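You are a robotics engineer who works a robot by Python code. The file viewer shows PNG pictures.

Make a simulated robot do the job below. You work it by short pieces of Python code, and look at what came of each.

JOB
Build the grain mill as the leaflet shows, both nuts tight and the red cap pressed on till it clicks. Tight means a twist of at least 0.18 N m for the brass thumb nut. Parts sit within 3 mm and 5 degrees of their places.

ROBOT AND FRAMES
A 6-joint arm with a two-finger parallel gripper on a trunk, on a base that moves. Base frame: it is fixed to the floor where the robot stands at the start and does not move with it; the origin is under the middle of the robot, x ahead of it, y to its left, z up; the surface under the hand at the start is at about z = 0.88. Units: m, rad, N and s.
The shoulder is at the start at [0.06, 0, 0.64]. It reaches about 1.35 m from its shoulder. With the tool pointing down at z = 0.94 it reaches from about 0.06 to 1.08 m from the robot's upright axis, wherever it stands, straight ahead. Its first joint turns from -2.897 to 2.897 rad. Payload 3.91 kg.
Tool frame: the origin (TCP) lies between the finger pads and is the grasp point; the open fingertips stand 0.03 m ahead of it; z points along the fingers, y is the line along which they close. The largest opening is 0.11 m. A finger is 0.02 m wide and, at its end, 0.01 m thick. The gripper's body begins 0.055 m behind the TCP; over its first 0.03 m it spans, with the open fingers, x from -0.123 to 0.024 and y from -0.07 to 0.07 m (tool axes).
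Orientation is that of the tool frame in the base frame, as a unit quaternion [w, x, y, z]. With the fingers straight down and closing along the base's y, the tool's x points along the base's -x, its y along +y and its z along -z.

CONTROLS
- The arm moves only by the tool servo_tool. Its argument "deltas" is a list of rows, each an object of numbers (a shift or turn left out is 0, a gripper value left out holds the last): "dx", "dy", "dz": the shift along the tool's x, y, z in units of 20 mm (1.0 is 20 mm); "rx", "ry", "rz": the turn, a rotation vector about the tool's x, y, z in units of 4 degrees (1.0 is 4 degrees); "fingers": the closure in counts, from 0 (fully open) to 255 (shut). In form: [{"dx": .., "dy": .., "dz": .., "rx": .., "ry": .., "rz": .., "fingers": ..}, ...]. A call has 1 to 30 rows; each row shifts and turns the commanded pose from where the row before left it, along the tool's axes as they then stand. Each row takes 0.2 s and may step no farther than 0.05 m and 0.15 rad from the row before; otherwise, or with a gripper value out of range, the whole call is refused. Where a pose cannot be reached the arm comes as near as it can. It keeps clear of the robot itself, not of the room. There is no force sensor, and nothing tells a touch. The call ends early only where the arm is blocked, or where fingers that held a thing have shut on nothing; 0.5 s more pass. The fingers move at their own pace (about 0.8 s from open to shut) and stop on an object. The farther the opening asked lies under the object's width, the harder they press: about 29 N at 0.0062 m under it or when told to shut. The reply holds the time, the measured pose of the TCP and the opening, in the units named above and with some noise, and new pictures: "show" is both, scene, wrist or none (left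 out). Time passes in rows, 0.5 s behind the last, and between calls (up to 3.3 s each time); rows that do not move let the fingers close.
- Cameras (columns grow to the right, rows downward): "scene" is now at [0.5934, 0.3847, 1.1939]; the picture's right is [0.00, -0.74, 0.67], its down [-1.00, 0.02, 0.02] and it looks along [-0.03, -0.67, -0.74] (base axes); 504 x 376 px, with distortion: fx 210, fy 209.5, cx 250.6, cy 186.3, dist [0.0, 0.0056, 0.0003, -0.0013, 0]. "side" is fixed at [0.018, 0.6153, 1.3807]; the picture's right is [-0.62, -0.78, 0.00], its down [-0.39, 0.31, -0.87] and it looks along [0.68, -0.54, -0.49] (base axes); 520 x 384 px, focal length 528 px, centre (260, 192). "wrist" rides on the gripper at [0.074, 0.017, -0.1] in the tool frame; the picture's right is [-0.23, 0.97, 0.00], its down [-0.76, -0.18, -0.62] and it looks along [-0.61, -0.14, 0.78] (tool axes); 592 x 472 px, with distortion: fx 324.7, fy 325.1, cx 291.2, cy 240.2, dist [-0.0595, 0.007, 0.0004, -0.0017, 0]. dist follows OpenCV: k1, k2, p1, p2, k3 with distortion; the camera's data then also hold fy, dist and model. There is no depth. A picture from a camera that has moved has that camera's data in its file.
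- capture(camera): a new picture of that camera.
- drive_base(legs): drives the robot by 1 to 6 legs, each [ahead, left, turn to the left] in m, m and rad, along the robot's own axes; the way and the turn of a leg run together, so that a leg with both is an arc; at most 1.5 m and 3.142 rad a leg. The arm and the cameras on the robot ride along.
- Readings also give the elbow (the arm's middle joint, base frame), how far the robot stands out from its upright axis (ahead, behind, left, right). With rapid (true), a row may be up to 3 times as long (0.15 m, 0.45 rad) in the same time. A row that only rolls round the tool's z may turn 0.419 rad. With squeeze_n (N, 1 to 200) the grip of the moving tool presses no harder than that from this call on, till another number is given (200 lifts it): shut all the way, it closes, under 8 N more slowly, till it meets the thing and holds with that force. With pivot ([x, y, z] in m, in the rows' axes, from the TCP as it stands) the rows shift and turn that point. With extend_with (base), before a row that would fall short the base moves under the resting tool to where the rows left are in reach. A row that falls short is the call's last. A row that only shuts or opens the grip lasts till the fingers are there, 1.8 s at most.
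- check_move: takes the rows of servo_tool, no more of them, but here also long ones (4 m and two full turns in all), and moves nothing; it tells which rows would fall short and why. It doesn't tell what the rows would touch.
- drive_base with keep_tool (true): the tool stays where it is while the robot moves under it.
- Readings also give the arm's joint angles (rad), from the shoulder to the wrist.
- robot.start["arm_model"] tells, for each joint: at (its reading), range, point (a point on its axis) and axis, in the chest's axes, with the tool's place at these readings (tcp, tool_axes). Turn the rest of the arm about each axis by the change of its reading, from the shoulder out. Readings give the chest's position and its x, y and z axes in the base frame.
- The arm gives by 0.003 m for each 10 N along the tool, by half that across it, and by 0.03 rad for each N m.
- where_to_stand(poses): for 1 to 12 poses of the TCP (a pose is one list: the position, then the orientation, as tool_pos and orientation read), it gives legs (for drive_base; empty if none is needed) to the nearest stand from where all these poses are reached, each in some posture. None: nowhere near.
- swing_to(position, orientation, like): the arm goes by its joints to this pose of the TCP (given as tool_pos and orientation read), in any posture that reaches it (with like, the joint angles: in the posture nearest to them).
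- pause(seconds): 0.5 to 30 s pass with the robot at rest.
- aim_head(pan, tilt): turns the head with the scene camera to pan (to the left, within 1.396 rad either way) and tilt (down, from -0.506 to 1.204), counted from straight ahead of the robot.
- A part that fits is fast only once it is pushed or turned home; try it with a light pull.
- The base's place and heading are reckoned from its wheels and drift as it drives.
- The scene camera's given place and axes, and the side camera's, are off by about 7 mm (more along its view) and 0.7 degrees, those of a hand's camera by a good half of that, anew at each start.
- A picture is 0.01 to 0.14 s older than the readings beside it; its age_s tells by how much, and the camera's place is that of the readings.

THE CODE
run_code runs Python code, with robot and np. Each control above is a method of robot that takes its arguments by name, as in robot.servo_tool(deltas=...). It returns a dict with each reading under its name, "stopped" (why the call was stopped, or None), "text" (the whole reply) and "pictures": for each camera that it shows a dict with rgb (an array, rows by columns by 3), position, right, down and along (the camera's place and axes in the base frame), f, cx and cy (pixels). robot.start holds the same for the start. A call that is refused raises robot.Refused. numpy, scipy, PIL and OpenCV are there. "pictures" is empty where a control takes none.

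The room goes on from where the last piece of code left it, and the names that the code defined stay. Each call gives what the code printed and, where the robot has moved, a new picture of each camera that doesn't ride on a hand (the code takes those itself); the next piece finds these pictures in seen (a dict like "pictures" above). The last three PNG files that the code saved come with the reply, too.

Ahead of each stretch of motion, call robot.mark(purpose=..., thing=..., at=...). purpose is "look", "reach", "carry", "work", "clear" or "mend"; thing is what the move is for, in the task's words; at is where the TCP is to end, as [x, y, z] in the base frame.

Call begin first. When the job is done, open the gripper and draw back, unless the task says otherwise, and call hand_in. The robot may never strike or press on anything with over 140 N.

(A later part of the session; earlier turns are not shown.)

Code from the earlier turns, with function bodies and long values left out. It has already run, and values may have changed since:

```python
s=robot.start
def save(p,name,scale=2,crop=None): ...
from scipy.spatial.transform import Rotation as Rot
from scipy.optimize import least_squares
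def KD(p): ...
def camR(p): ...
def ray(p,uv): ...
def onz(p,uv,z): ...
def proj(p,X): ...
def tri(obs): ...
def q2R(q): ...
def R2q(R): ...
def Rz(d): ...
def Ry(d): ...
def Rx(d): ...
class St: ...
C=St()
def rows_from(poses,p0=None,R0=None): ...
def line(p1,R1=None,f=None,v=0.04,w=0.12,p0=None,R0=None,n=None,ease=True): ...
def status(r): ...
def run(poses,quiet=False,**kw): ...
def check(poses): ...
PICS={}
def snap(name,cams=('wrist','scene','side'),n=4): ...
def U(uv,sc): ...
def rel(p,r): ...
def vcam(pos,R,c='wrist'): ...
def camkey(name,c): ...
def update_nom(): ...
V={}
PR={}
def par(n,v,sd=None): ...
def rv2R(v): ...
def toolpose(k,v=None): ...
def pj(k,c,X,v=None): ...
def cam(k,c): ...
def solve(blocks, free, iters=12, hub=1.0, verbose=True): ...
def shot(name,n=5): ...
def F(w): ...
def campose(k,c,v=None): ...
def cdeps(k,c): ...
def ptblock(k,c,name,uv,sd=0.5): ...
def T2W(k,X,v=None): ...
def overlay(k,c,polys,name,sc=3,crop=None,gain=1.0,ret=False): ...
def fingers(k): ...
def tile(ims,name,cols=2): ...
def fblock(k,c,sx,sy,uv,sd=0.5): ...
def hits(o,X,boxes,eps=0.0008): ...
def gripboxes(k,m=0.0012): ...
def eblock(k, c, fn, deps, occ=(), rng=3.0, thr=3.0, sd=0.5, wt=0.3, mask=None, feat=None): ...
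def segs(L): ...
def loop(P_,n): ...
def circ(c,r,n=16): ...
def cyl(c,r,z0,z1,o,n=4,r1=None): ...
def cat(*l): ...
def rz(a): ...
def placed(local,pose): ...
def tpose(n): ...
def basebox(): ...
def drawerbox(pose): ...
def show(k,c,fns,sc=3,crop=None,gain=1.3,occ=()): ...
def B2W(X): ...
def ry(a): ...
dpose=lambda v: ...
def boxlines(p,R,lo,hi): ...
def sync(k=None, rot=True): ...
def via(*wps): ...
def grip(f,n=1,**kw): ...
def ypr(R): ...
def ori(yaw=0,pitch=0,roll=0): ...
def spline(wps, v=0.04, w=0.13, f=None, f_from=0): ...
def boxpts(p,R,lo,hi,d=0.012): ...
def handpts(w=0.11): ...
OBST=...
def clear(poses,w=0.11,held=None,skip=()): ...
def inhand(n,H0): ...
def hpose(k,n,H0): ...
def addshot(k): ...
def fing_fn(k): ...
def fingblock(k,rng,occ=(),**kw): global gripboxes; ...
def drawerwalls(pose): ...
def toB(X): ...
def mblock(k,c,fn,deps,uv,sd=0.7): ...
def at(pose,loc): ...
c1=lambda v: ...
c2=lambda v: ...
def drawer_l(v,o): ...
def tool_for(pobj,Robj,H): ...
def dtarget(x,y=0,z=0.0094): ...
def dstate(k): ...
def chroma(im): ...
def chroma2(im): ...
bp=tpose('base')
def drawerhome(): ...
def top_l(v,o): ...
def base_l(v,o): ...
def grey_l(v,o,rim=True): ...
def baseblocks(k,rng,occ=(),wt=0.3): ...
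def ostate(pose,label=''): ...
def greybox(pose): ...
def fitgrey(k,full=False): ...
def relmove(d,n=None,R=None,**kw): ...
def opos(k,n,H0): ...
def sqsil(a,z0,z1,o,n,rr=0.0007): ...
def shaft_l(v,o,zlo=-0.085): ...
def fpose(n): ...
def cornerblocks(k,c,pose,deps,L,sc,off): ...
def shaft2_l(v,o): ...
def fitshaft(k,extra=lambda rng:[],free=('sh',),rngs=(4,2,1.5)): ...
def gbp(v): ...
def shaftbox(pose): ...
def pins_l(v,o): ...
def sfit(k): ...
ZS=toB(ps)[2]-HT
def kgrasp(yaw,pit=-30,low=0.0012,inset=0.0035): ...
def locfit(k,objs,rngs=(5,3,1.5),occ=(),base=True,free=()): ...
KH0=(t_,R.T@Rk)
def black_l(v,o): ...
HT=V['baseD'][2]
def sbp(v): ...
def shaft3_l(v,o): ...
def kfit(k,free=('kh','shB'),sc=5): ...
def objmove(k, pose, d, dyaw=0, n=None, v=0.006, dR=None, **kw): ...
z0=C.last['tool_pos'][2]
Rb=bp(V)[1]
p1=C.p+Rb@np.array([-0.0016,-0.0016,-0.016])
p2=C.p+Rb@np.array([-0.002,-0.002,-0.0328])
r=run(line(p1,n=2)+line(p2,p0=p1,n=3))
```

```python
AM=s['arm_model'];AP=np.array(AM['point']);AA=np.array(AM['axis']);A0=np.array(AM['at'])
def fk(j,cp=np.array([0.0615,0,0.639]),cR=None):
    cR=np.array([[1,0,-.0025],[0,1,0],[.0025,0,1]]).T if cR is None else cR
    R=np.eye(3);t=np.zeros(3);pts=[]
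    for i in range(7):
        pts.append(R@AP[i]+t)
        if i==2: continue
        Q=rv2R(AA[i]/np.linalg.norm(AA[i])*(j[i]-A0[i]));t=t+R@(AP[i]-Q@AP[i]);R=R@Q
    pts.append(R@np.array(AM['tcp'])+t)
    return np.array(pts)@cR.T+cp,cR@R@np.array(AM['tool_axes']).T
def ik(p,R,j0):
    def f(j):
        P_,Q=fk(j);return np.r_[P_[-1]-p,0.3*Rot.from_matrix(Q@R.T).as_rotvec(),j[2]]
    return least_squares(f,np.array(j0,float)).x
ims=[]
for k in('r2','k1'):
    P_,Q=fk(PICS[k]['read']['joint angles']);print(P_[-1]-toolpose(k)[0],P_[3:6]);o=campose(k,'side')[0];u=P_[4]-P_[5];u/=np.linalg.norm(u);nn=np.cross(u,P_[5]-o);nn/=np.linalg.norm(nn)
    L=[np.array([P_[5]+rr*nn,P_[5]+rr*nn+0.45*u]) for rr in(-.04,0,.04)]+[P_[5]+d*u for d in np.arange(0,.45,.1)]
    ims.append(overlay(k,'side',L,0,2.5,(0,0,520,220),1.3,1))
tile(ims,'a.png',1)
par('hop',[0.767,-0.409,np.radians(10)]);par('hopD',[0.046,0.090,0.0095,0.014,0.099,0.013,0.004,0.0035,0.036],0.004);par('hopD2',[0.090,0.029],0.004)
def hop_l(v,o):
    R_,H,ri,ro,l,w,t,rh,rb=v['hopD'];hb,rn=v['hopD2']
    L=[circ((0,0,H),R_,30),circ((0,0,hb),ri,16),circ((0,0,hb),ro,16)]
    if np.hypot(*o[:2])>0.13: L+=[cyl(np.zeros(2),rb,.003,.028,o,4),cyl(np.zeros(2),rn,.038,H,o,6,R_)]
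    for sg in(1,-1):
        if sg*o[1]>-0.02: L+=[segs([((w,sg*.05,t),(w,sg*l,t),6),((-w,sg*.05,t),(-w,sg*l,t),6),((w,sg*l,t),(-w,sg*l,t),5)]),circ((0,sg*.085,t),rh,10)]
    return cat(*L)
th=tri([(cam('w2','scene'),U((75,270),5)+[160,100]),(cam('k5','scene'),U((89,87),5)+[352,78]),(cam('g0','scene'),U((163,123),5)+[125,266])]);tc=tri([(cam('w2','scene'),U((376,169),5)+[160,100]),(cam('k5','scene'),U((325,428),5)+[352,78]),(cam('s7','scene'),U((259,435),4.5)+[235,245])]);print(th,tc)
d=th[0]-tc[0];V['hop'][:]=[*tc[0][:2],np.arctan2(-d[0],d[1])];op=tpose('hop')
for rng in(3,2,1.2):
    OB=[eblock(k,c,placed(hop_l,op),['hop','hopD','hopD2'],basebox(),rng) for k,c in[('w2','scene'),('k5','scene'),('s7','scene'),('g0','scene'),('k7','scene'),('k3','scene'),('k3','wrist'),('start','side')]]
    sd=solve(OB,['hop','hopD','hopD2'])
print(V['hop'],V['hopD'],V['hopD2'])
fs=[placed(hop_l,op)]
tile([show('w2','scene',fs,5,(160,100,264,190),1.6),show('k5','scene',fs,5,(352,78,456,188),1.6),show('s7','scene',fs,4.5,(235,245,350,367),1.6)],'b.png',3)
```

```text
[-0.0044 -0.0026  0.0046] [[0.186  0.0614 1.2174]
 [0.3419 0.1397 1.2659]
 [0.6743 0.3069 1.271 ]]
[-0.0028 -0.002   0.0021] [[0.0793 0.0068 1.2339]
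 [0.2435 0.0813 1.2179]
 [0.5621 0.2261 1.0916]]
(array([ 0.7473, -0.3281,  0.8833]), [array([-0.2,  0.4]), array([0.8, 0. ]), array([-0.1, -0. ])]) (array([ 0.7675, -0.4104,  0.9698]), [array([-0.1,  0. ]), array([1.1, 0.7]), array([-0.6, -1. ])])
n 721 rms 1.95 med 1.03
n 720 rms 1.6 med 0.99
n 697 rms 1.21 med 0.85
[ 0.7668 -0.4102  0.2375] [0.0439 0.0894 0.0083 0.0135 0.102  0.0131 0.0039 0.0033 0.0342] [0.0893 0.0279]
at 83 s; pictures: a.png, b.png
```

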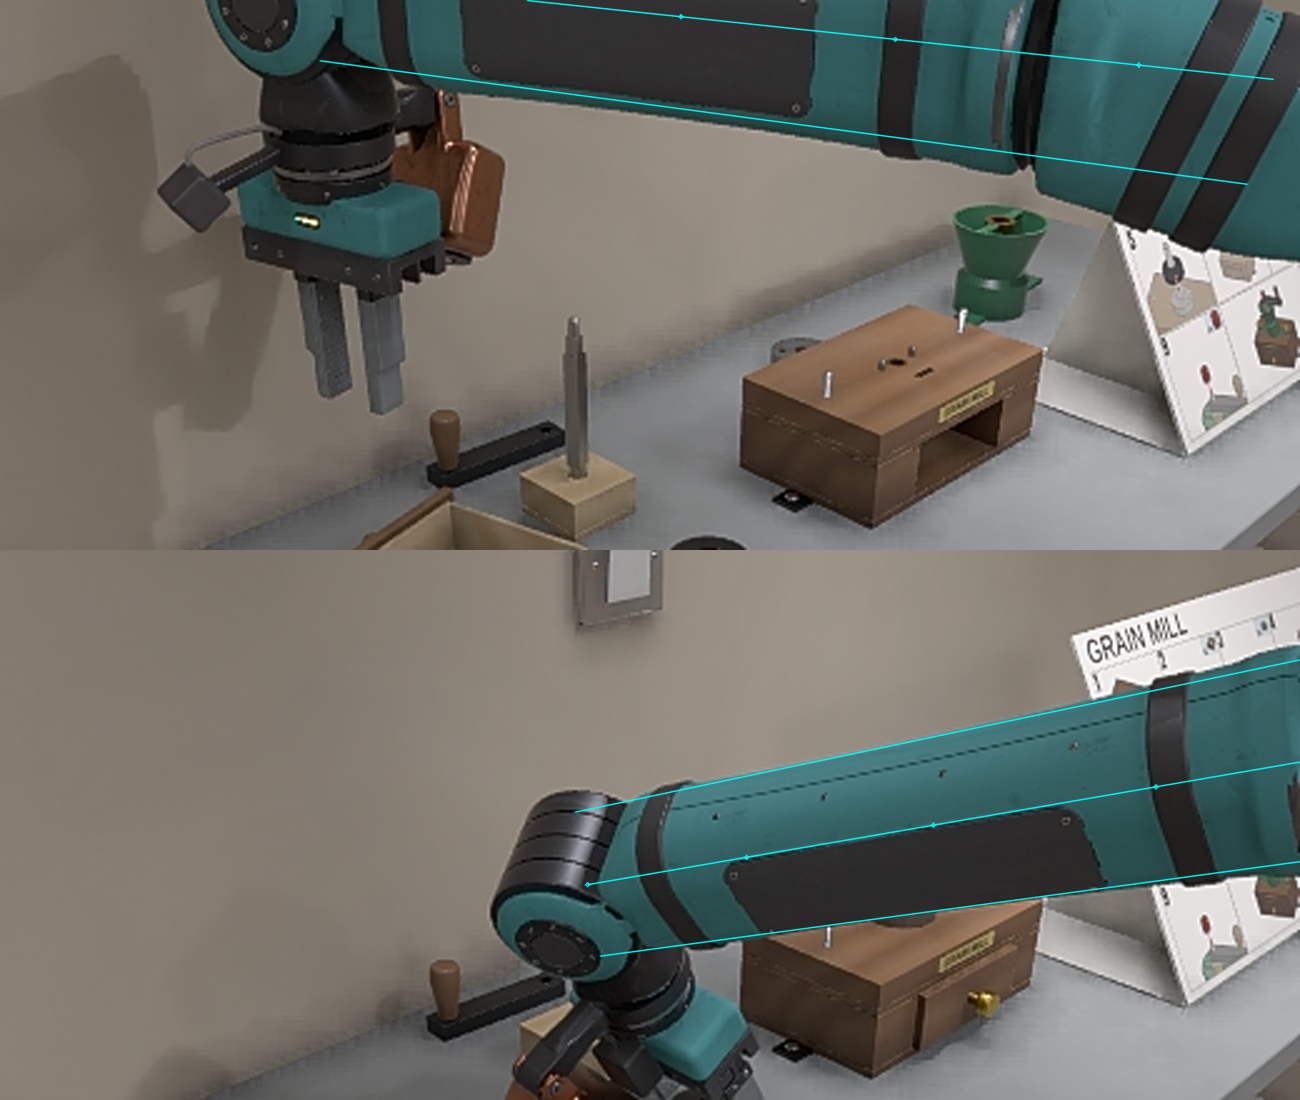

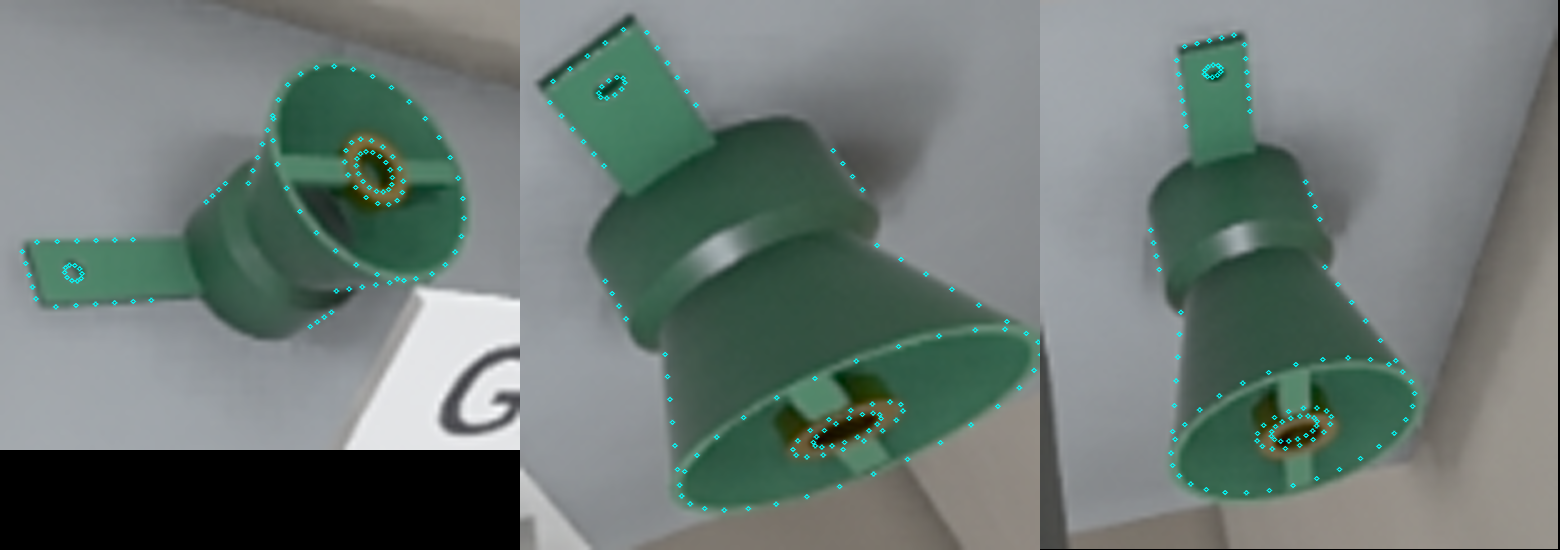

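```python
def armclear(poses):
    j=C.last['joint angles'];best=(1,)
    for i,(p,R,f) in enumerate(poses):
        j=ik(p+C.dp+[-.003,-.002,.004],R,j);P_,_=fk(j);P_=P_-[-.003,-.002,.004];X=P_[5]+np.linspace(0,1.3,60)[:,None]*(P_[4]-P_[5])
        c,Q,lo,hi=OBST['leaflet'];Y=(X-c)@Q;d=np.linalg.norm(np.maximum(np.maximum(np.array(lo)-Y,Y-np.array(hi)),0),axis=1).min()-0.046
        best=min(best,(round(float(d),4),i))
    print('forearm-leaflet',best)
print(V['p_lTL'],V['p_lTR'],V['p_lBL'])
lx=V['p_lTR']-V['p_lTL'];lx[2]=0;lx/=np.linalg.norm(lx);lu=V['p_lTL']-V['p_lBL'];lu-=lx*(lu@lx);Lh=np.linalg.norm(lu);lu/=Lh
OBST['leaflet']=(V['p_lBL'].copy(),np.array([lx,lu,np.cross(lx,lu)]).T,(0,0,-.004),(.43,Lh,.004))
g1=tri([(cam('k3','scene'),U((612,243),2)),(cam('k7','scene'),(323,167))]);g0_=onz(cam('w2','wrist'),U((330,426),2.5),0.883);print('gusset',g1,g0_,onz(cam('w2','wrist'),U((482,403),2.5),0.883))
OBST['gusset']=(g0_,Rb,(-.05,-.3,0),(0.003,.003,.22))
hyaw=np.degrees(V['hop'][2])+90;GH=np.r_[V['hop'][:2],0.988]
sync('k8');C.dR=np.eye(3);p0=C.p+C.dp;u=Rz(50.7)@np.array([1,0,0])
path=spline([[*(p0+0.028*u+[0,0,0.045]),52,-29],[0.70,-0.075,1.11,66,-18],[0.755,-0.18,1.13,92,-4],[0.766,-0.34,1.08,hyaw,0],[*(GH+[0,0,0.042]),hyaw,0]],v=0.035,f=0,f_from=2)
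clear(path[:3],0.08);clear(path[3:],0.11);armclear(path);armclear([(GH,ori(hyaw),0)]);clear([(GH,ori(hyaw),0)]);check(path)
```

```text
[ 0.6184 -0.2717  1.1441] [ 0.6559 -0.6936  1.1442] [ 0.4683 -0.284   0.8835]
gusset (array([ 0.6571, -0.3438,  0.8889]), [array([-0.5,  0.2]), array([ 0.6, -0.2])]) [ 0.6571 -0.3507  0.883 ] [ 0.6583 -0.2666  0.883 ]
3 rows; {('fing', 'base'): (0.0256, 0), ('fing', 'shaft'): (0.0296, 0), ('fing', 'shaft2'): (0.0315, 2), ('body', 'shaft'): (0.0204, 0), ('body', 'shaft2'): (0.0138, 0)}
15 rows; {('fing', 'shaft2'): (0.0321, 2), ('fing', 'gusset'): (0.0263, 14), ('body', 'gusset'): (0.0273, 14)}
forearm-leaflet (0.0354, 17)
forearm-leaflet (0.0091, 0)
1 rows; {('fing', 'gusset'): (0.0262, 0), ('body', 'gusset'): (0.0272, 0)}
every row is in reach
at 83 s; pictures: scene, side
```

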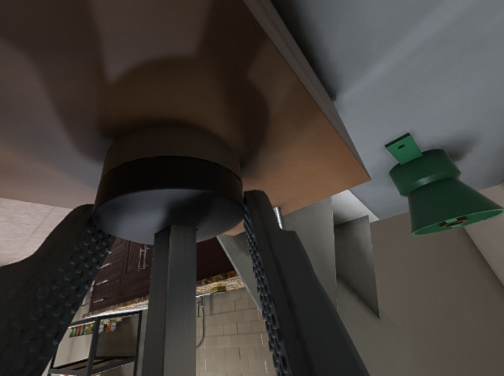

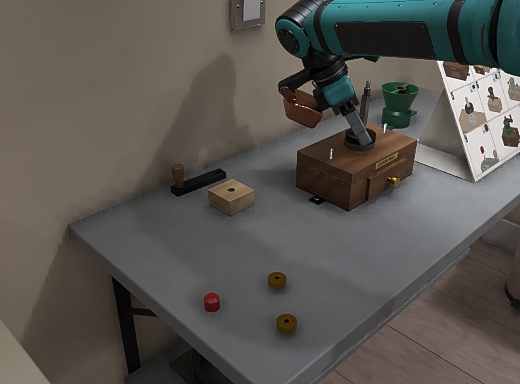

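```python
robot.mark(purpose='clear',thing='black stone',at=(p0+0.028*u+[0,0,0.045]).tolist())
r=grip(F(0.08))
robot.mark(purpose='reach',thing='hopper',at=GH.tolist())
r=run(path);a=shot('h0',5);V['h_h0'][:]=V['h_k8']
bl=locfit('h0',[(placed(hop_l,op),['hop','hopD','hopD2'],())],base=False,free=['hop'])
def armview(k,crop=(400,0,520,70)):
    P_,Q=fk(PICS[k]['read']['joint angles']);P_+=toolpose(k)[0]-P_[-1];u=P_[4]-P_[5];u/=np.linalg.norm(u)
    TLp,TRp=V['p_lTL'],V['p_lTR'];A=np.array([u[:2],-(TRp-TLp)[:2]]).T;tt=np.linalg.solve(A,(TLp-P_[5])[:2]);X=TLp+tt[1]*(TRp-TLp);print('axis above leaflet edge',(P_[5]+tt[0]*u-X)[2])
    return overlay(k,'side',[X+[0,0,d] for d in np.arange(0,.061,.01)],0,6.5,crop,1.5,1)
tile([show('h0','wrist',[placed(hop_l,op)],2,(100,0,490,340),1.5),show('h0','scene',[placed(hop_l,op)],2,(0,0,390,340),1.5),armview('h0')],'a.png')
```

```text
t 83.3 pos [ 0.6271 -0.103   1.0004] err mm [-1.2 -1.1  1. ] rot err deg [-0.08  0.01 -0.25] open 0.0798 stopped None j [0.035, 0.059, 0.0, 1.684, -0.424, 1.721, -0.911]
t 88.0 pos [ 0.7662 -0.4102  1.0308] err mm [-0.7 -0.6  3.7] rot err deg [ 0.05  0.25 -0.28] open 0.1094 stopped None j [0.527, 0.387, 0.0, 1.143, -0.002, 1.609, -2.33]
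n 162 rms 2.06 med 1.11
h0 [ 0.     -0.     -0.      0.0001  0.     -0.    ] [-0.0027 -0.0055]
axis above leaflet edge 0.08470431441975457
at 88 s; pictures: scene, side, a.png
```

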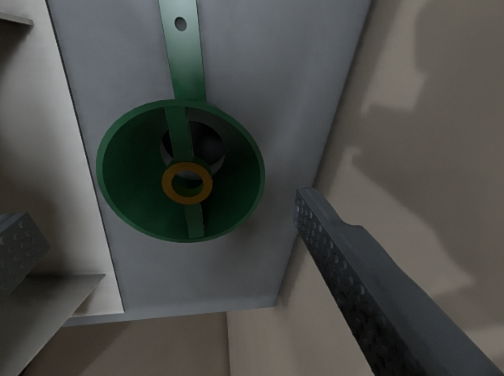

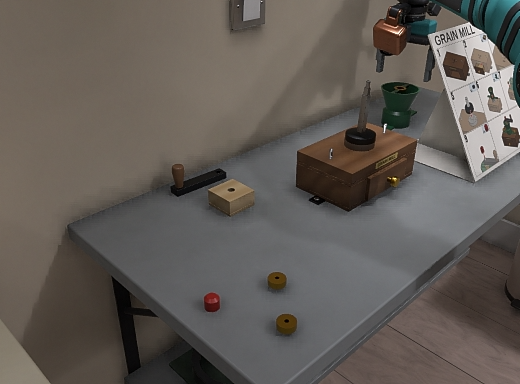

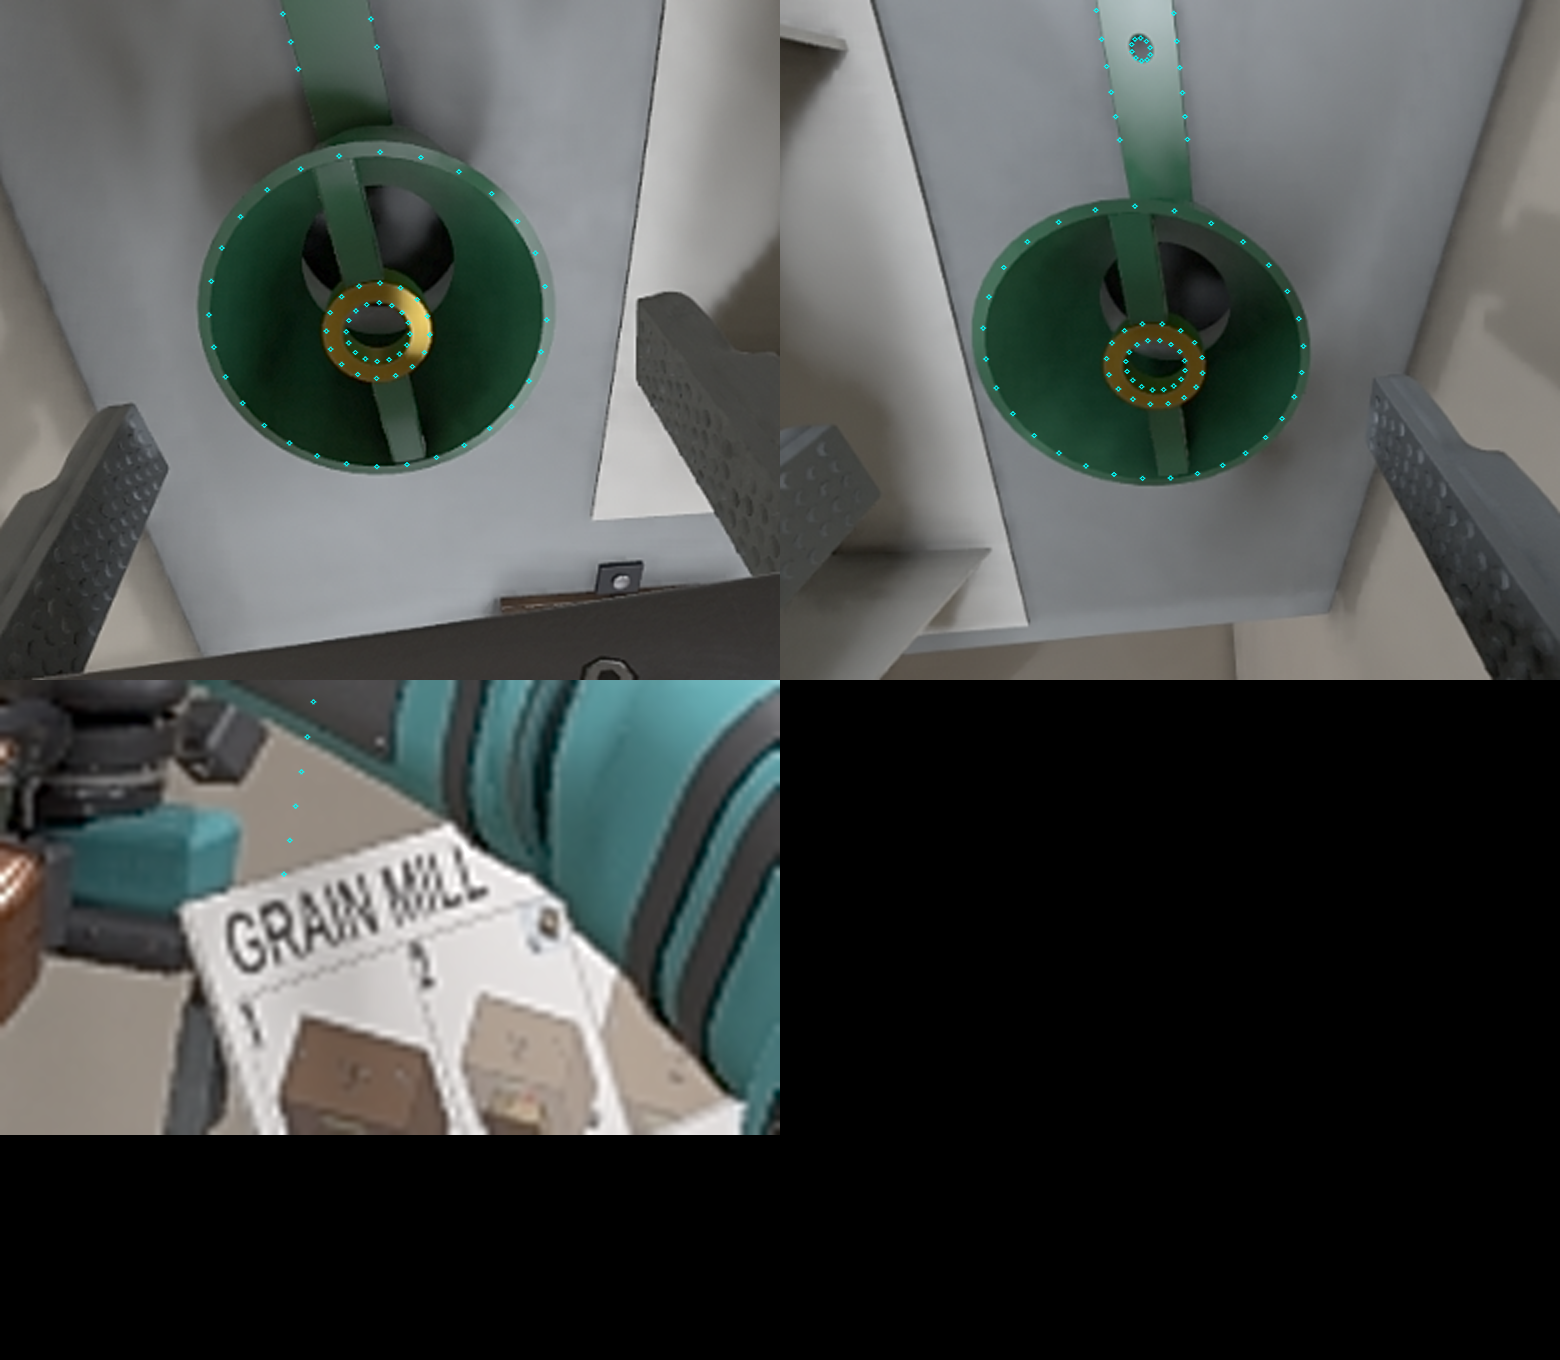

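```python
par('hopD',[0.047,0.090,0.009,0.0145,0.099,0.013,0.004,0.004,0.035],0.004);par('hopD2',[0.090,0.029,0.044],0.004)
def hop_l(v,o):
    R_,H,ri,ro,l,w,t,rh,rb=v['hopD'];hb,rn,Ri=v['hopD2'];L=[]
    if np.hypot(*o[:2])>0.13: L+=[cyl(np.zeros(2),rb,.003,.028,o,4),cyl(np.zeros(2),rn,.038,H-.002,o,6,R_-.0007)]
    else: L=[circ((0,0,H),R_,30),circ((0,0,H),Ri,30),circ((0,0,hb),ri,16),circ((0,0,hb),ro,16)]
    for sg in(1,-1):
        if sg*o[1]>-0.02: L+=[segs([((w,sg*.045,t),(w,sg*l,t),10),((-w,sg*.045,t),(-w,sg*l,t),10),((w,sg*l,t),(-w,sg*l,t),5)]),circ((0,sg*.085,t),rh,12)]
    return cat(*L)
for rng in(3,2,1.2):
    OB=[eblock(k,c,placed(hop_l,op),['hop','hopD','hopD2'],basebox(),rng,wt=.3 if k=='h0' else .05) for k,c in[('h0','wrist'),('h0','scene'),('w2','scene'),('k5','scene'),('s7','scene'),('g0','scene'),('k3','wrist'),('start','side')]]+[fingblock('h0',1.5,wt=.15)]
    sd=solve(OB,['hop','hopD','hopD2','s_h0','h_h0','o_h0'])
print(V['hop'],V['hopD'],V['hopD2'],V['s_h0'])
sync('h0');hyaw=np.degrees(V['hop'][2])+90;GH=np.r_[V['hop'][:2],V['zt']+V['hopD'][1]+0.0195]
r=run(via((GH,ori(hyaw),dict(v=0.011))));a=shot('h1',4);V['h_h1'][:]=V['h_h0']
bl=locfit('h1',[(placed(hop_l,op),['hop','hopD','hopD2'],())],base=False);print(Rz(hyaw).T@(toolpose('h1')[0]-GH))
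tile([show('h1','wrist',[placed(hop_l,op)],2,(100,0,490,340),1.5),show('h1','scene',[placed(hop_l,op)],2,(0,0,390,340),1.5)],'a.png');tile([armview('h1')],'b.png',1)
```

```text
n 559 rms 1.72 med 0.51
n 558 rms 1.1 med 0.47
n 548 rms 0.84 med 0.4
[ 0.7674 -0.4102  0.2391] [0.0459 0.0913 0.0089 0.014  0.1019 0.0128 0.004  0.0041 0.034 ] [0.0914 0.0272 0.0428] [-0.0002 -0.     -0.     -0.0002  0.      0.    ]
t 89.5 pos [ 0.7678 -0.4118  0.9892] err mm [-0.2 -2.7  2. ] rot err deg [ 0.06 -0.02 -0.19] open 0.1094 stopped None j [0.527, 0.382, 0.0, 1.225, 0.003, 1.527, -2.34]
n 252 rms 0.55 med 0.29
h1 [-0.0002  0.0006  0.0003 -0.0004 -0.0001  0.0001] [-0.0023 -0.0031]
[-0.0003 -0.0006 -0.0001]
axis above leaflet edge 0.05738730638150069
at 89 s; pictures: scene, side, a.png, b.png
```

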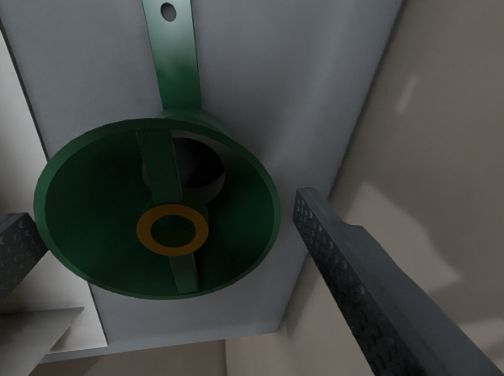

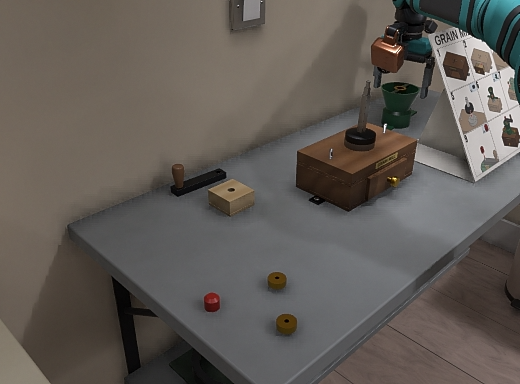

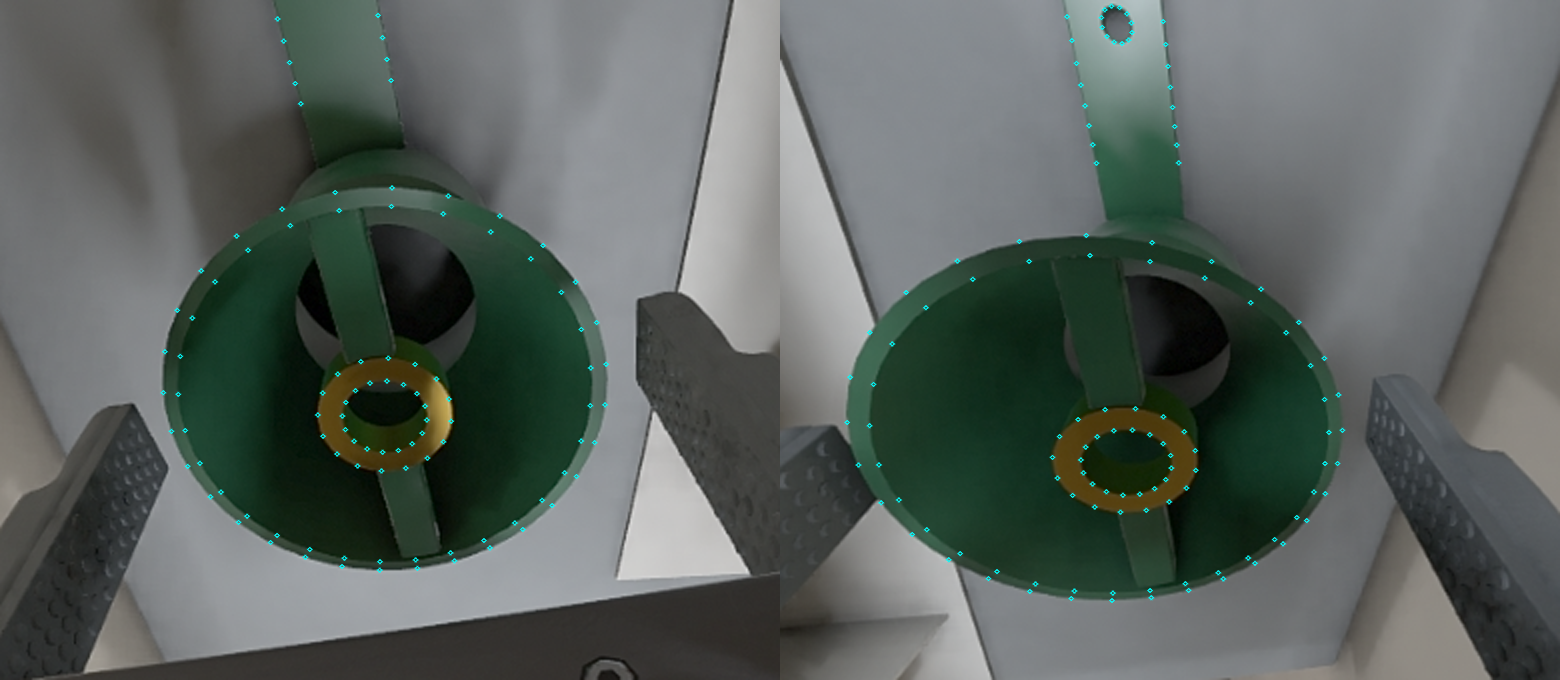

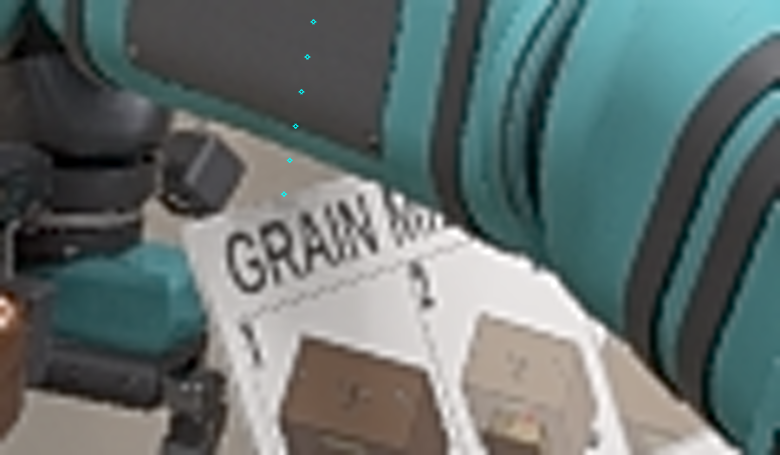

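```python
r=grip(255,2);sync('h1')
p,R=toolpose('h1');po,Ro=op(V);t_=R.T@(po-p);t_[1]=0;OH0=(t_,R.T@Ro);par('oh',np.zeros(6),[0.004]*3+[0.05]*3)
robot.mark(purpose='carry',thing='hopper',at=B2W([0,0,HT+0.111]).tolist())
r=run(line(C.p+[0,0.003,0.05],v=0.017));a=shot('h2',4);V['h_h2'][:]=V['h_h1']
hp=hpose('h2','oh',OH0);locfit('h2',[(placed(hop_l,hp),['oh'],())],free=['oh'],base=False,rngs=(3,2,1.5));print(V['oh']);ostate(hp)
tile([show('h2','wrist',[placed(hop_l,hp)],2,(100,0,490,340),1.5),show('h2','scene',[placed(hop_l,hp)],2,(0,0,390,340),1.5)],'a.png')
sync('h2');pb,Rb=bp(V);HO=inhand('oh',OH0)(V)
E,RE=tool_for(B2W([0,0,HT+0.141]),Rb,HO);e3=ypr(RE);print(E,e3)
heldO=np.vstack([boxpts(*HO,(-.013,-.1,0),(.013,.1,.004)),boxpts(*HO,(-.035,-.035,0),(.035,.035,.09))])
path=spline([[0.762,-0.30,1.15,102],[0.72,-0.15,1.222,98],[0.65,-0.11,1.228,96],[*E,*e3]],v=0.03);clear(path,0.092,heldO);armclear(path)
```

```text
t 90.2 pos [ 0.7675 -0.4119  0.9892] err mm [-0.5 -2.8  2. ] rot err deg [ 0.24 -0.16 -0.19] open 0.0923 stopped None j [0.529, 0.38, 0.0, 1.225, 0.007, 1.525, -2.342]
t 91.6 pos [ 0.7653 -0.4057  1.0398] err mm [-2.7  0.4  2.6] rot err deg [ 0.15 -0.09 -0.19] open 0.0923 stopped None j [0.525, 0.382, 0.0, 1.133, 0.007, 1.62, -2.337]
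n 236 rms 0.59 med 0.27
h2 [ 0.  0. -0. -0. -0. -0.] [-0.0026 -0.0034]
[-0.0001  0.0012 -0.0001 -0.008  -0.0012  0.0035]
 in base mm [ 111.55 -309.48  -27.91] rot xyz deg [0.18 0.4  7.85]
[ 0.6233 -0.109   1.2086] [96.0078 -0.0631 -0.7249]
17 rows; {('body', 'gusset'): (0.0271, 0), ('held', 'shaft2'): (0.0139, 16)}
forearm-leaflet (0.049, 0)
at 92 s; pictures: scene, side, a.png
```

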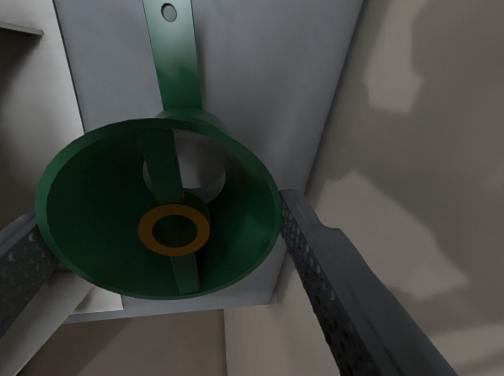

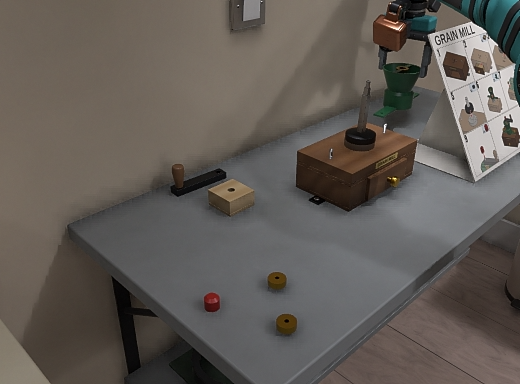

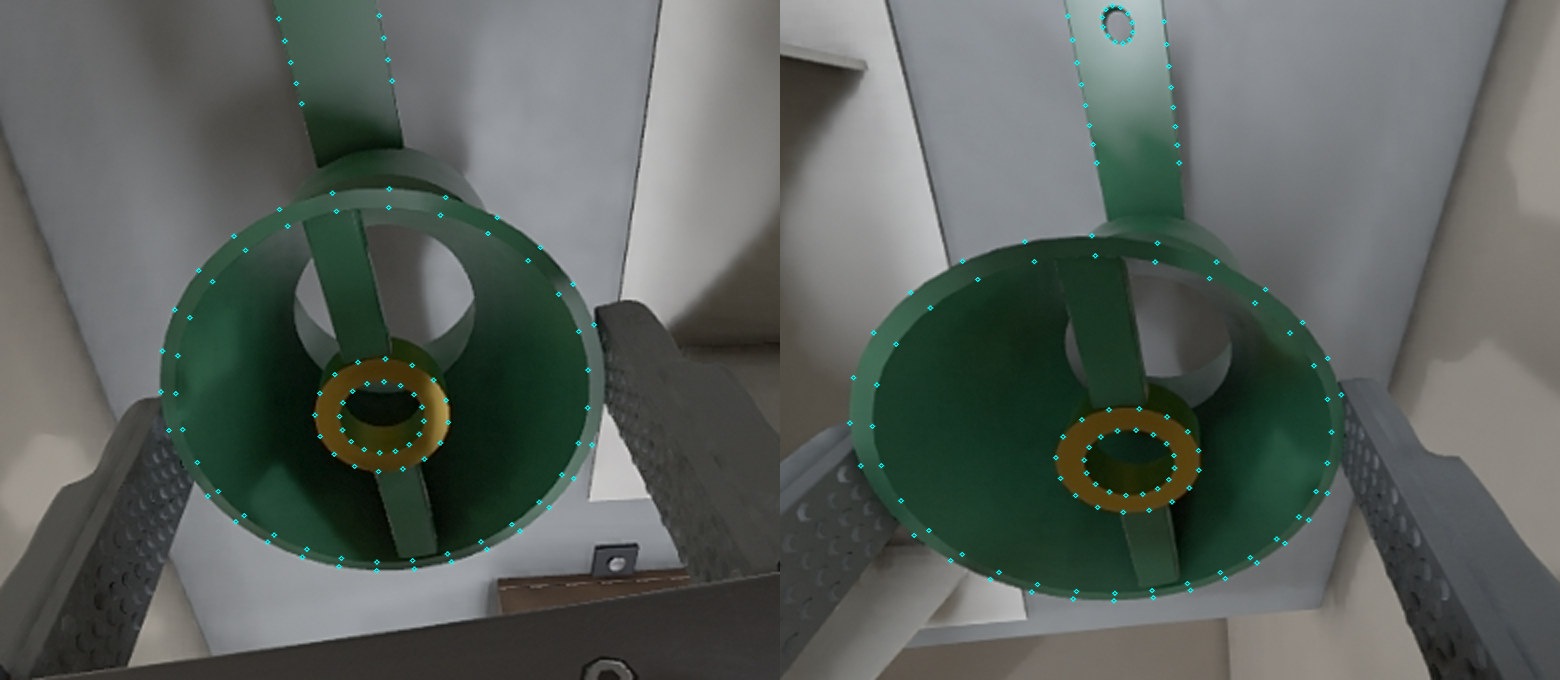

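```python
path=spline([[0.762,-0.30,1.15,102],[0.72,-0.15,1.222,98],[0.65,-0.11,1.228,96],[*E,*e3],[*(E-[0,0,0.045]),*e3]],v=0.03)
r=run(path);a=shot('h3',5);V['h_h3'][:]=V['h_h2']
def hopbox(pose): 
    p,R=pose(V);return [(p,R,(-.015,-.102,0),(.015,.102,.004))]+[(p,R@Rz(a_),(-rr,-rr*.42,z0),(rr,rr*.42,z1)) for a_ in(0,45,90,135) for rr,z0,z1 in((.037,0,.06),(.047,.06,.092))]
def hfit(k,free=('oh',),sc=2):
    hp=hpose(k,'oh',OH0);locfit(k,[(placed(hop_l,hp),['oh'],shaftbox(sbp))],free=free,rngs=(4,2,1.5),occ=hopbox(hp));print(V['oh']);ostate(hp,'hopper')
    print('holes',[np.round((toB(at(hp,lambda v:(0,sg*.085,0))(V))-np.r_[V[n][:2],HT])*1000,1) for sg,n in((1,'studL'),(-1,'studR'))],'bearing',np.round(toB(at(hp,lambda v:(0,0,.085))(V))*1000,1))
    fs=[placed(hop_l,hp),placed(base_l,bp),placed(pins_l,bp),placed(lambda v,o:circ((0,0,.0255),.003,10),sbp)]
    tile([show(k,'wrist',fs,2,(100,0,490,340),1.5,basebox()),show(k,'scene',fs,2.3,(0,0,340,300),1.5,basebox())],'a.png');return hp
hp=hfit('h3')
```

```text
t 96.4 pos [ 0.6243 -0.1103  1.1644] err mm [-1.1 -1.4  3.3] rot err deg [0.04 0.14 0.01] open 0.0923 stopped None j [0.194, -0.014, 0.0, 1.415, 0.0, 1.728, -1.871]
n 265 rms 0.75 med 0.34
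h3 [-0.      0.0002 -0.0001  0.0002  0.     -0.0003] [-0.0022 -0.0039]
[-0.0002  0.0008  0.0001 -0.0042 -0.0016 -0.0008]
hopper in base mm [ 1.22 -1.55 96.64] rot xyz deg [-0.09 -0.04  0.34]
holes [array([ 1.2, -1.6, 96.5]), array([ 1.9, -1.3, 96.8])] bearing [  1.2  -1.4 258.9]
at 96 s; pictures: scene, side, a.png
```

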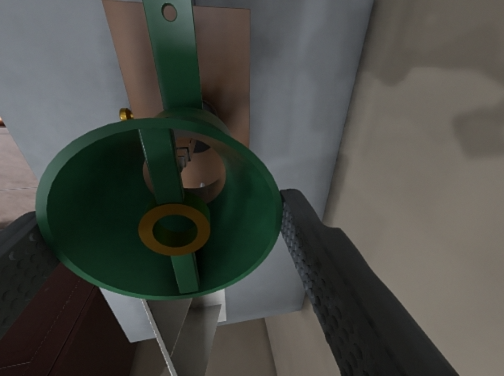

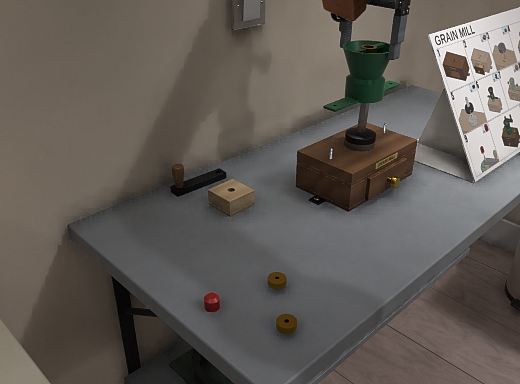

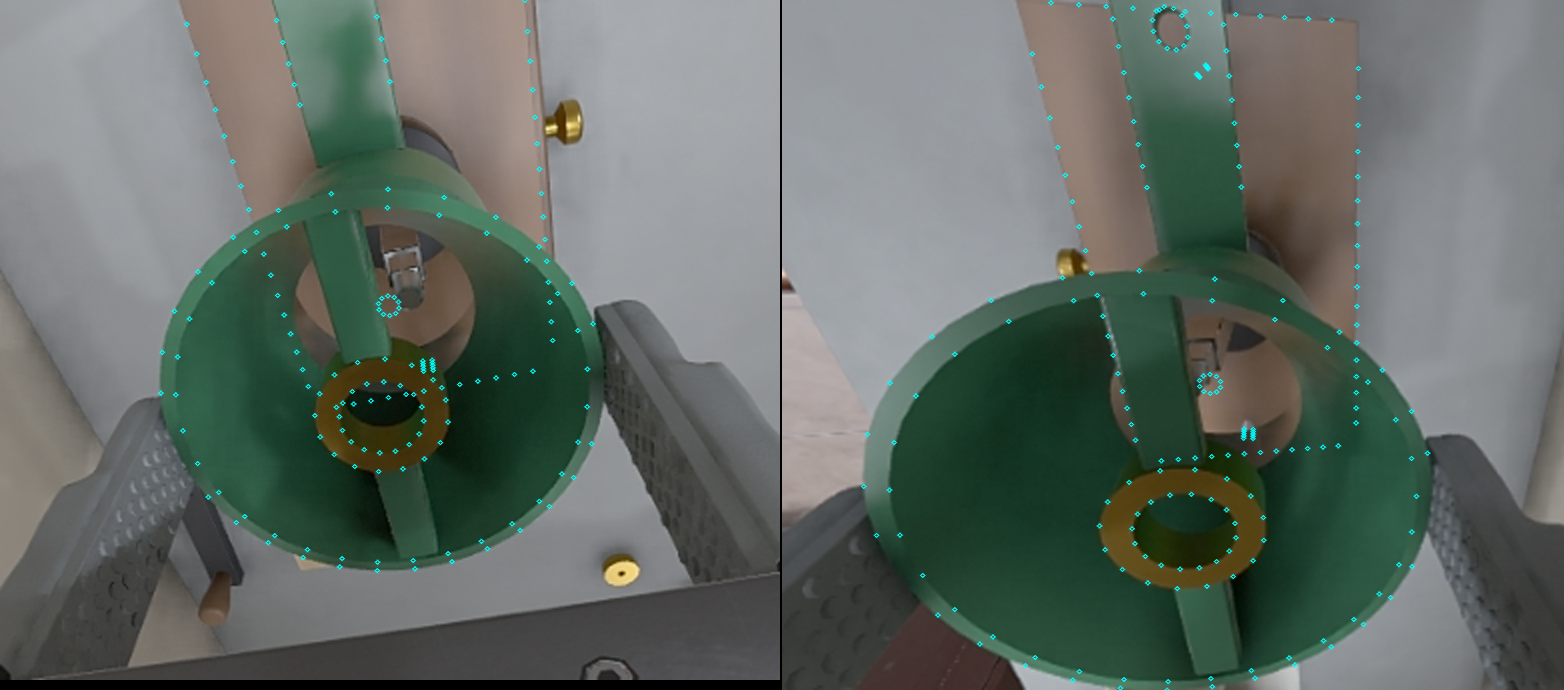

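```python
ztop=V['zt'][0]+HT+ZS+0.0255
print('top',toB(onz(cam('h3','wrist'),U((409,296),2)+[100,0],ztop)))
st=tri([(cam('g2','scene'),U((1375-781,145),2.2)+[50,0]),(cam('g7','scene'),U((1443-781,149),2.2)+[50,0]),(cam('r1','scene'),U((945-780,1314-760),5)+[160,10]),(cam('r1','wrist'),U((521,889-760),3.6)+[150,90])]);print('stud',toB(st[0])-[0,0,HT],st[1])
def ring(pose,r_,z): return (np.array([at(pose,lambda v:(r_*np.cos(t),r_*np.sin(t),z))(V) for t in np.linspace(0,2*np.pi,30)]))
L=[(ring(hp,.0089,.0814),(255,0,0)),(ring(hp,.0089,.0774),(0,255,255))]
tile([overlay('h3','wrist',L,0,7,(245,110,345,245),1.8,1),overlay('h3','scene',L,0,7,(125,130,225,265),1.8,1)],'a.png')
```

```text
top [-0.006  -0.0014  0.2043]
stud [0.0004 0.0848 0.0195] [array([-0.3,  0.7]), array([ 0.2, -2.3]), array([-0.1, -0.3]), array([0.1, 0.1])]
at 96 s; pictures: a.png
```

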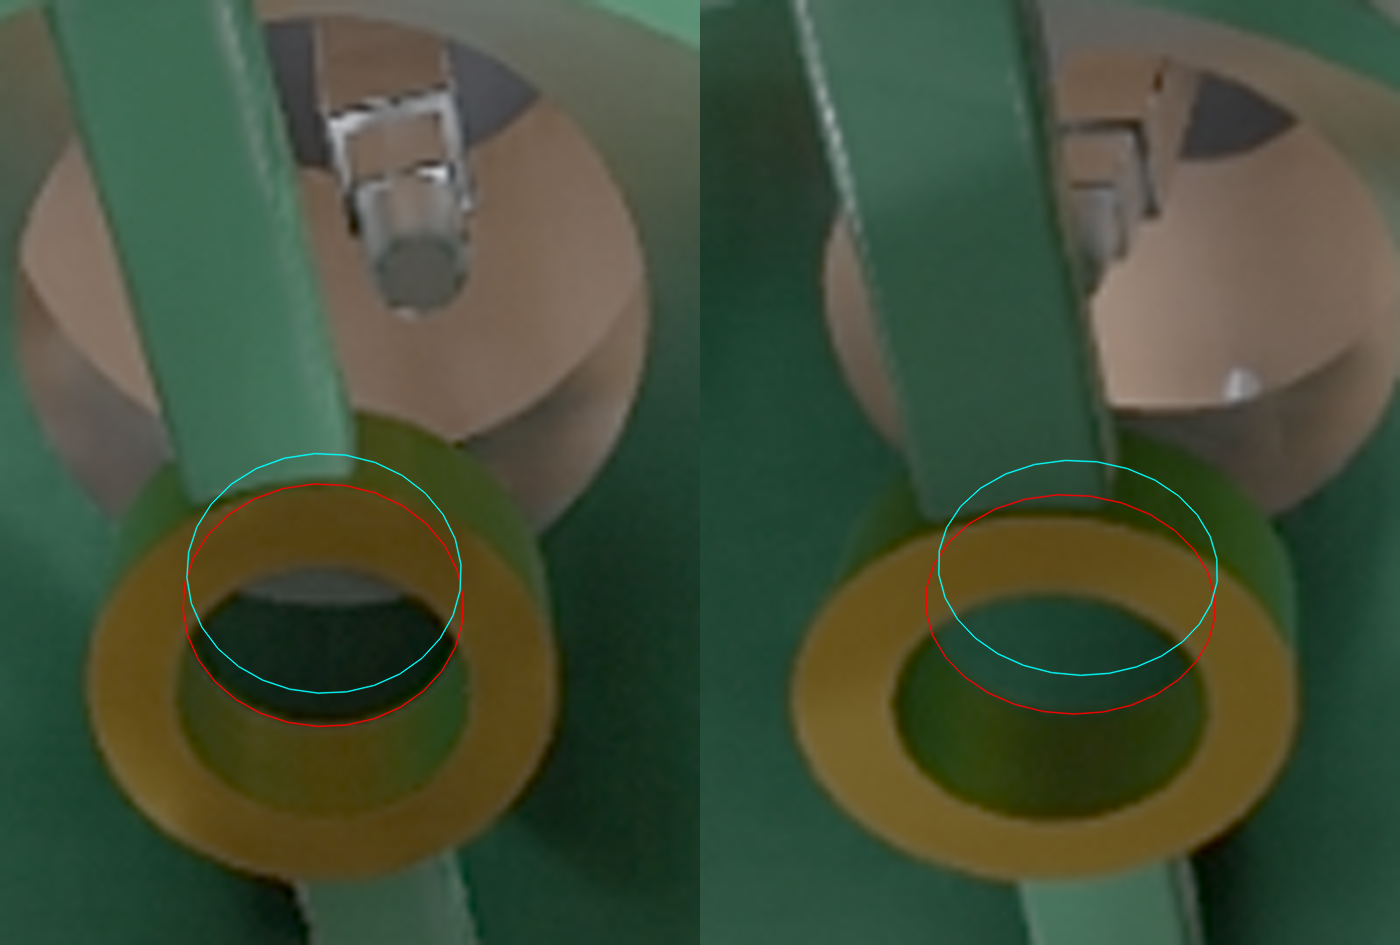

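```python
V['shB'][:]=[-0.0005,-0.0001,0,0.010,-0.043,0];PR['shB']=(np.zeros(6),np.array([.0005,.0005,.0005,.05,.05,.05]))
e=opos('h3','oh',OH0);Rb=bp(V)[1]
p1=C.p+Rb@(np.array([-0.0038,-0.0012,0.058])-e);R1=Rz(-0.3)@C.R
r=run(line(p1,R1,v=0.013,ease=False)+line(p1-[0,0,0.019],p0=p1,R0=R1,v=0.006))
a=shot('h4',4);V['h_h4'][:]=V['h_h3'];hp=hfit('h4');e=opos('h4','oh',OH0)
if e[2]<0.0415 and abs(e[0]+0.0045)<0.0022 and abs(e[1]+0.0012)<0.002:
    r=relmove([0,0,0.029-e[2]],n=3)
    a=shot('h5',4);V['h_h5'][:]=V['h_h4'];hp=hfit('h5')
```

```text
t 98.4 pos [ 0.6196 -0.1099  1.1063] err mm [-0.8 -0.8  2.9] rot err deg [ 0.05  0.14 -0.26] open 0.0923 stopped None j [0.194, -0.042, 0.0, 1.552, 0.0, 1.62, -1.862]
n 257 rms 0.8 med 0.44
h4 [ 0.0004  0.     -0.0001  0.     -0.0003 -0.0004] [-0.0023 -0.0033]
[-0.0002  0.0008  0.     -0.0045 -0.0016  0.0002]
hopper in base mm [-3.74 -0.51 38.69] rot xyz deg [-0.07  0.03 -0.23]
holes [array([-2.9, -0.5, 38.6]), array([-3.9, -0.3, 38.8])] bearing [ -3.7  -0.4 200.9]
t 99.6 pos [ 0.6195 -0.11    1.0974] err mm [-0.9 -0.9  3.7] rot err deg [ 0.05  0.14 -0.26] open 0.0923 stopped None j [0.194, -0.044, 0.0, 1.571, 0.0, 1.602, -1.862]
n 236 rms 0.79 med 0.32
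h5 [-0.      0.     -0.0002 -0.     -0.     -0.0003] [-0.0026 -0.0033]
[-0.0003  0.0011  0.     -0.0082 -0.0027  0.0052]
hopper in base mm [-3.7  -0.21 29.43] rot xyz deg [-0.03  0.26 -0.54]
holes [array([-2.4, -0.2, 29.4]), array([-4.4,  0. , 29.5])] bearing [ -3.3  -0.2 191.7]
at 100 s; pictures: scene, side, a.png
```

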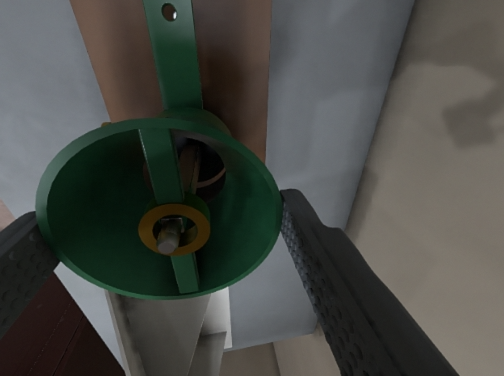

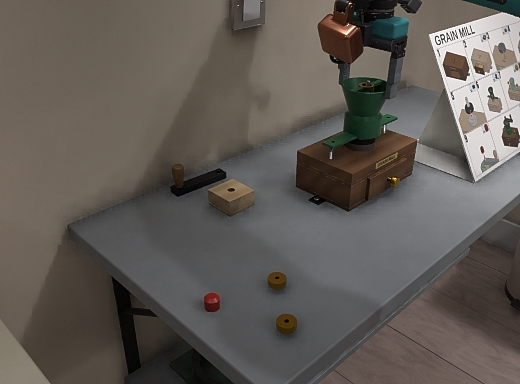

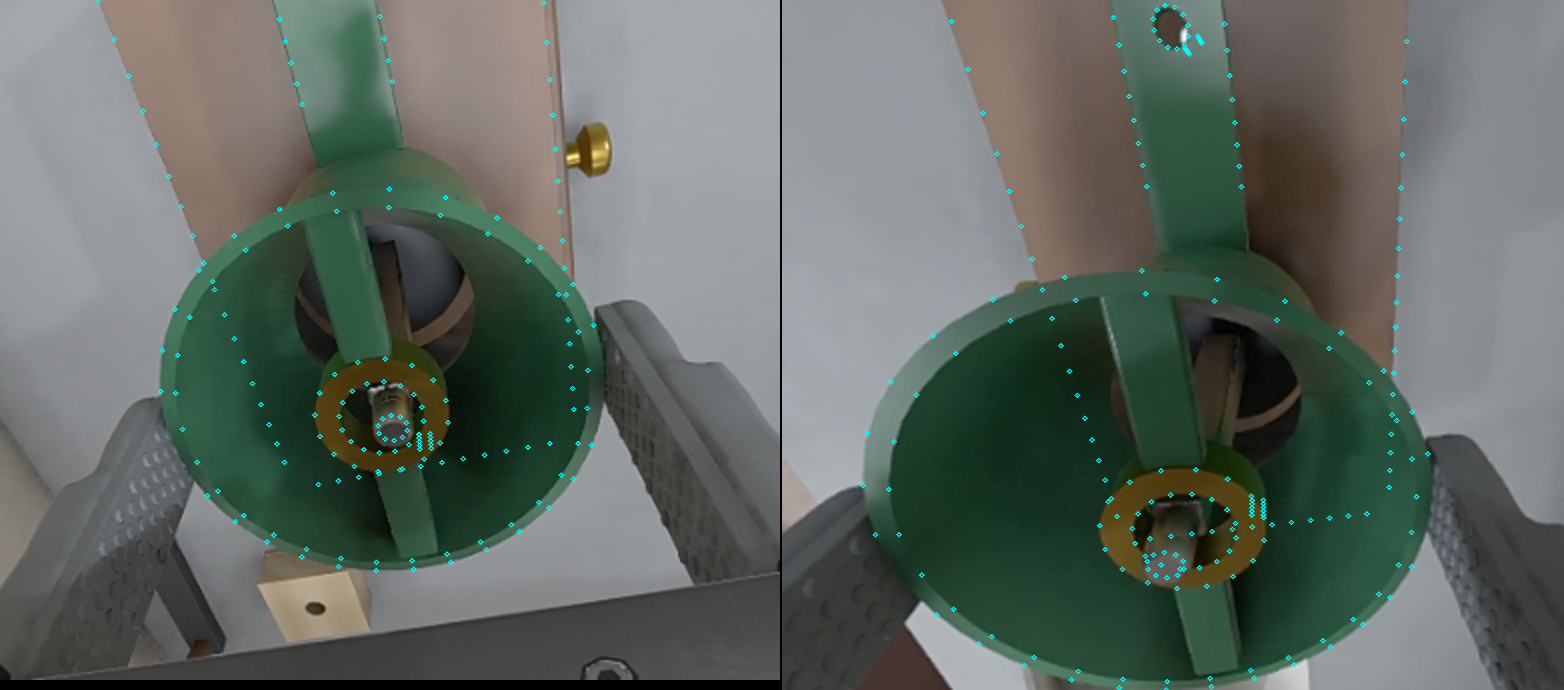

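```python
r=relmove([0.0066,0.0003,-0.001],n=5)
a=shot('h6',5);V['h_h6'][:]=V['h_h5'];hp=hfit('h6')
def ringview(k): tile([overlay(k,'wrist',[],0,8,(247,165,337,255),1.8,1),overlay(k,'scene',[],0,8,(128,192,218,282),1.8,1)],'b.png')
ringview('h6')
```

```text
t 101.1 pos [ 0.6268 -0.109   1.0946] err mm [-0.1 -0.9  1.9] rot err deg [ 0.04  0.3  -0.26] open 0.0923 stopped None j [0.192, -0.035, 0.0, 1.566, 0.0, 1.6, -1.861]
n 230 rms 0.85 med 0.36
h6 [ 0.0001  0.     -0.0004 -0.     -0.0001 -0.0002] [-0.0026 -0.0033]
[-0.0002  0.0009 -0.     -0.0059 -0.0023  0.0019]
hopper in base mm [ 2.39 -0.85 26.38] rot xyz deg [ 0.02  0.21 -0.31]
holes [array([ 3.4, -0.9, 26.4]), array([ 2.1, -0.6, 26.4])] bearing [  2.7  -0.9 188.6]
at 101 s; pictures: scene, side, a.png, b.png
```

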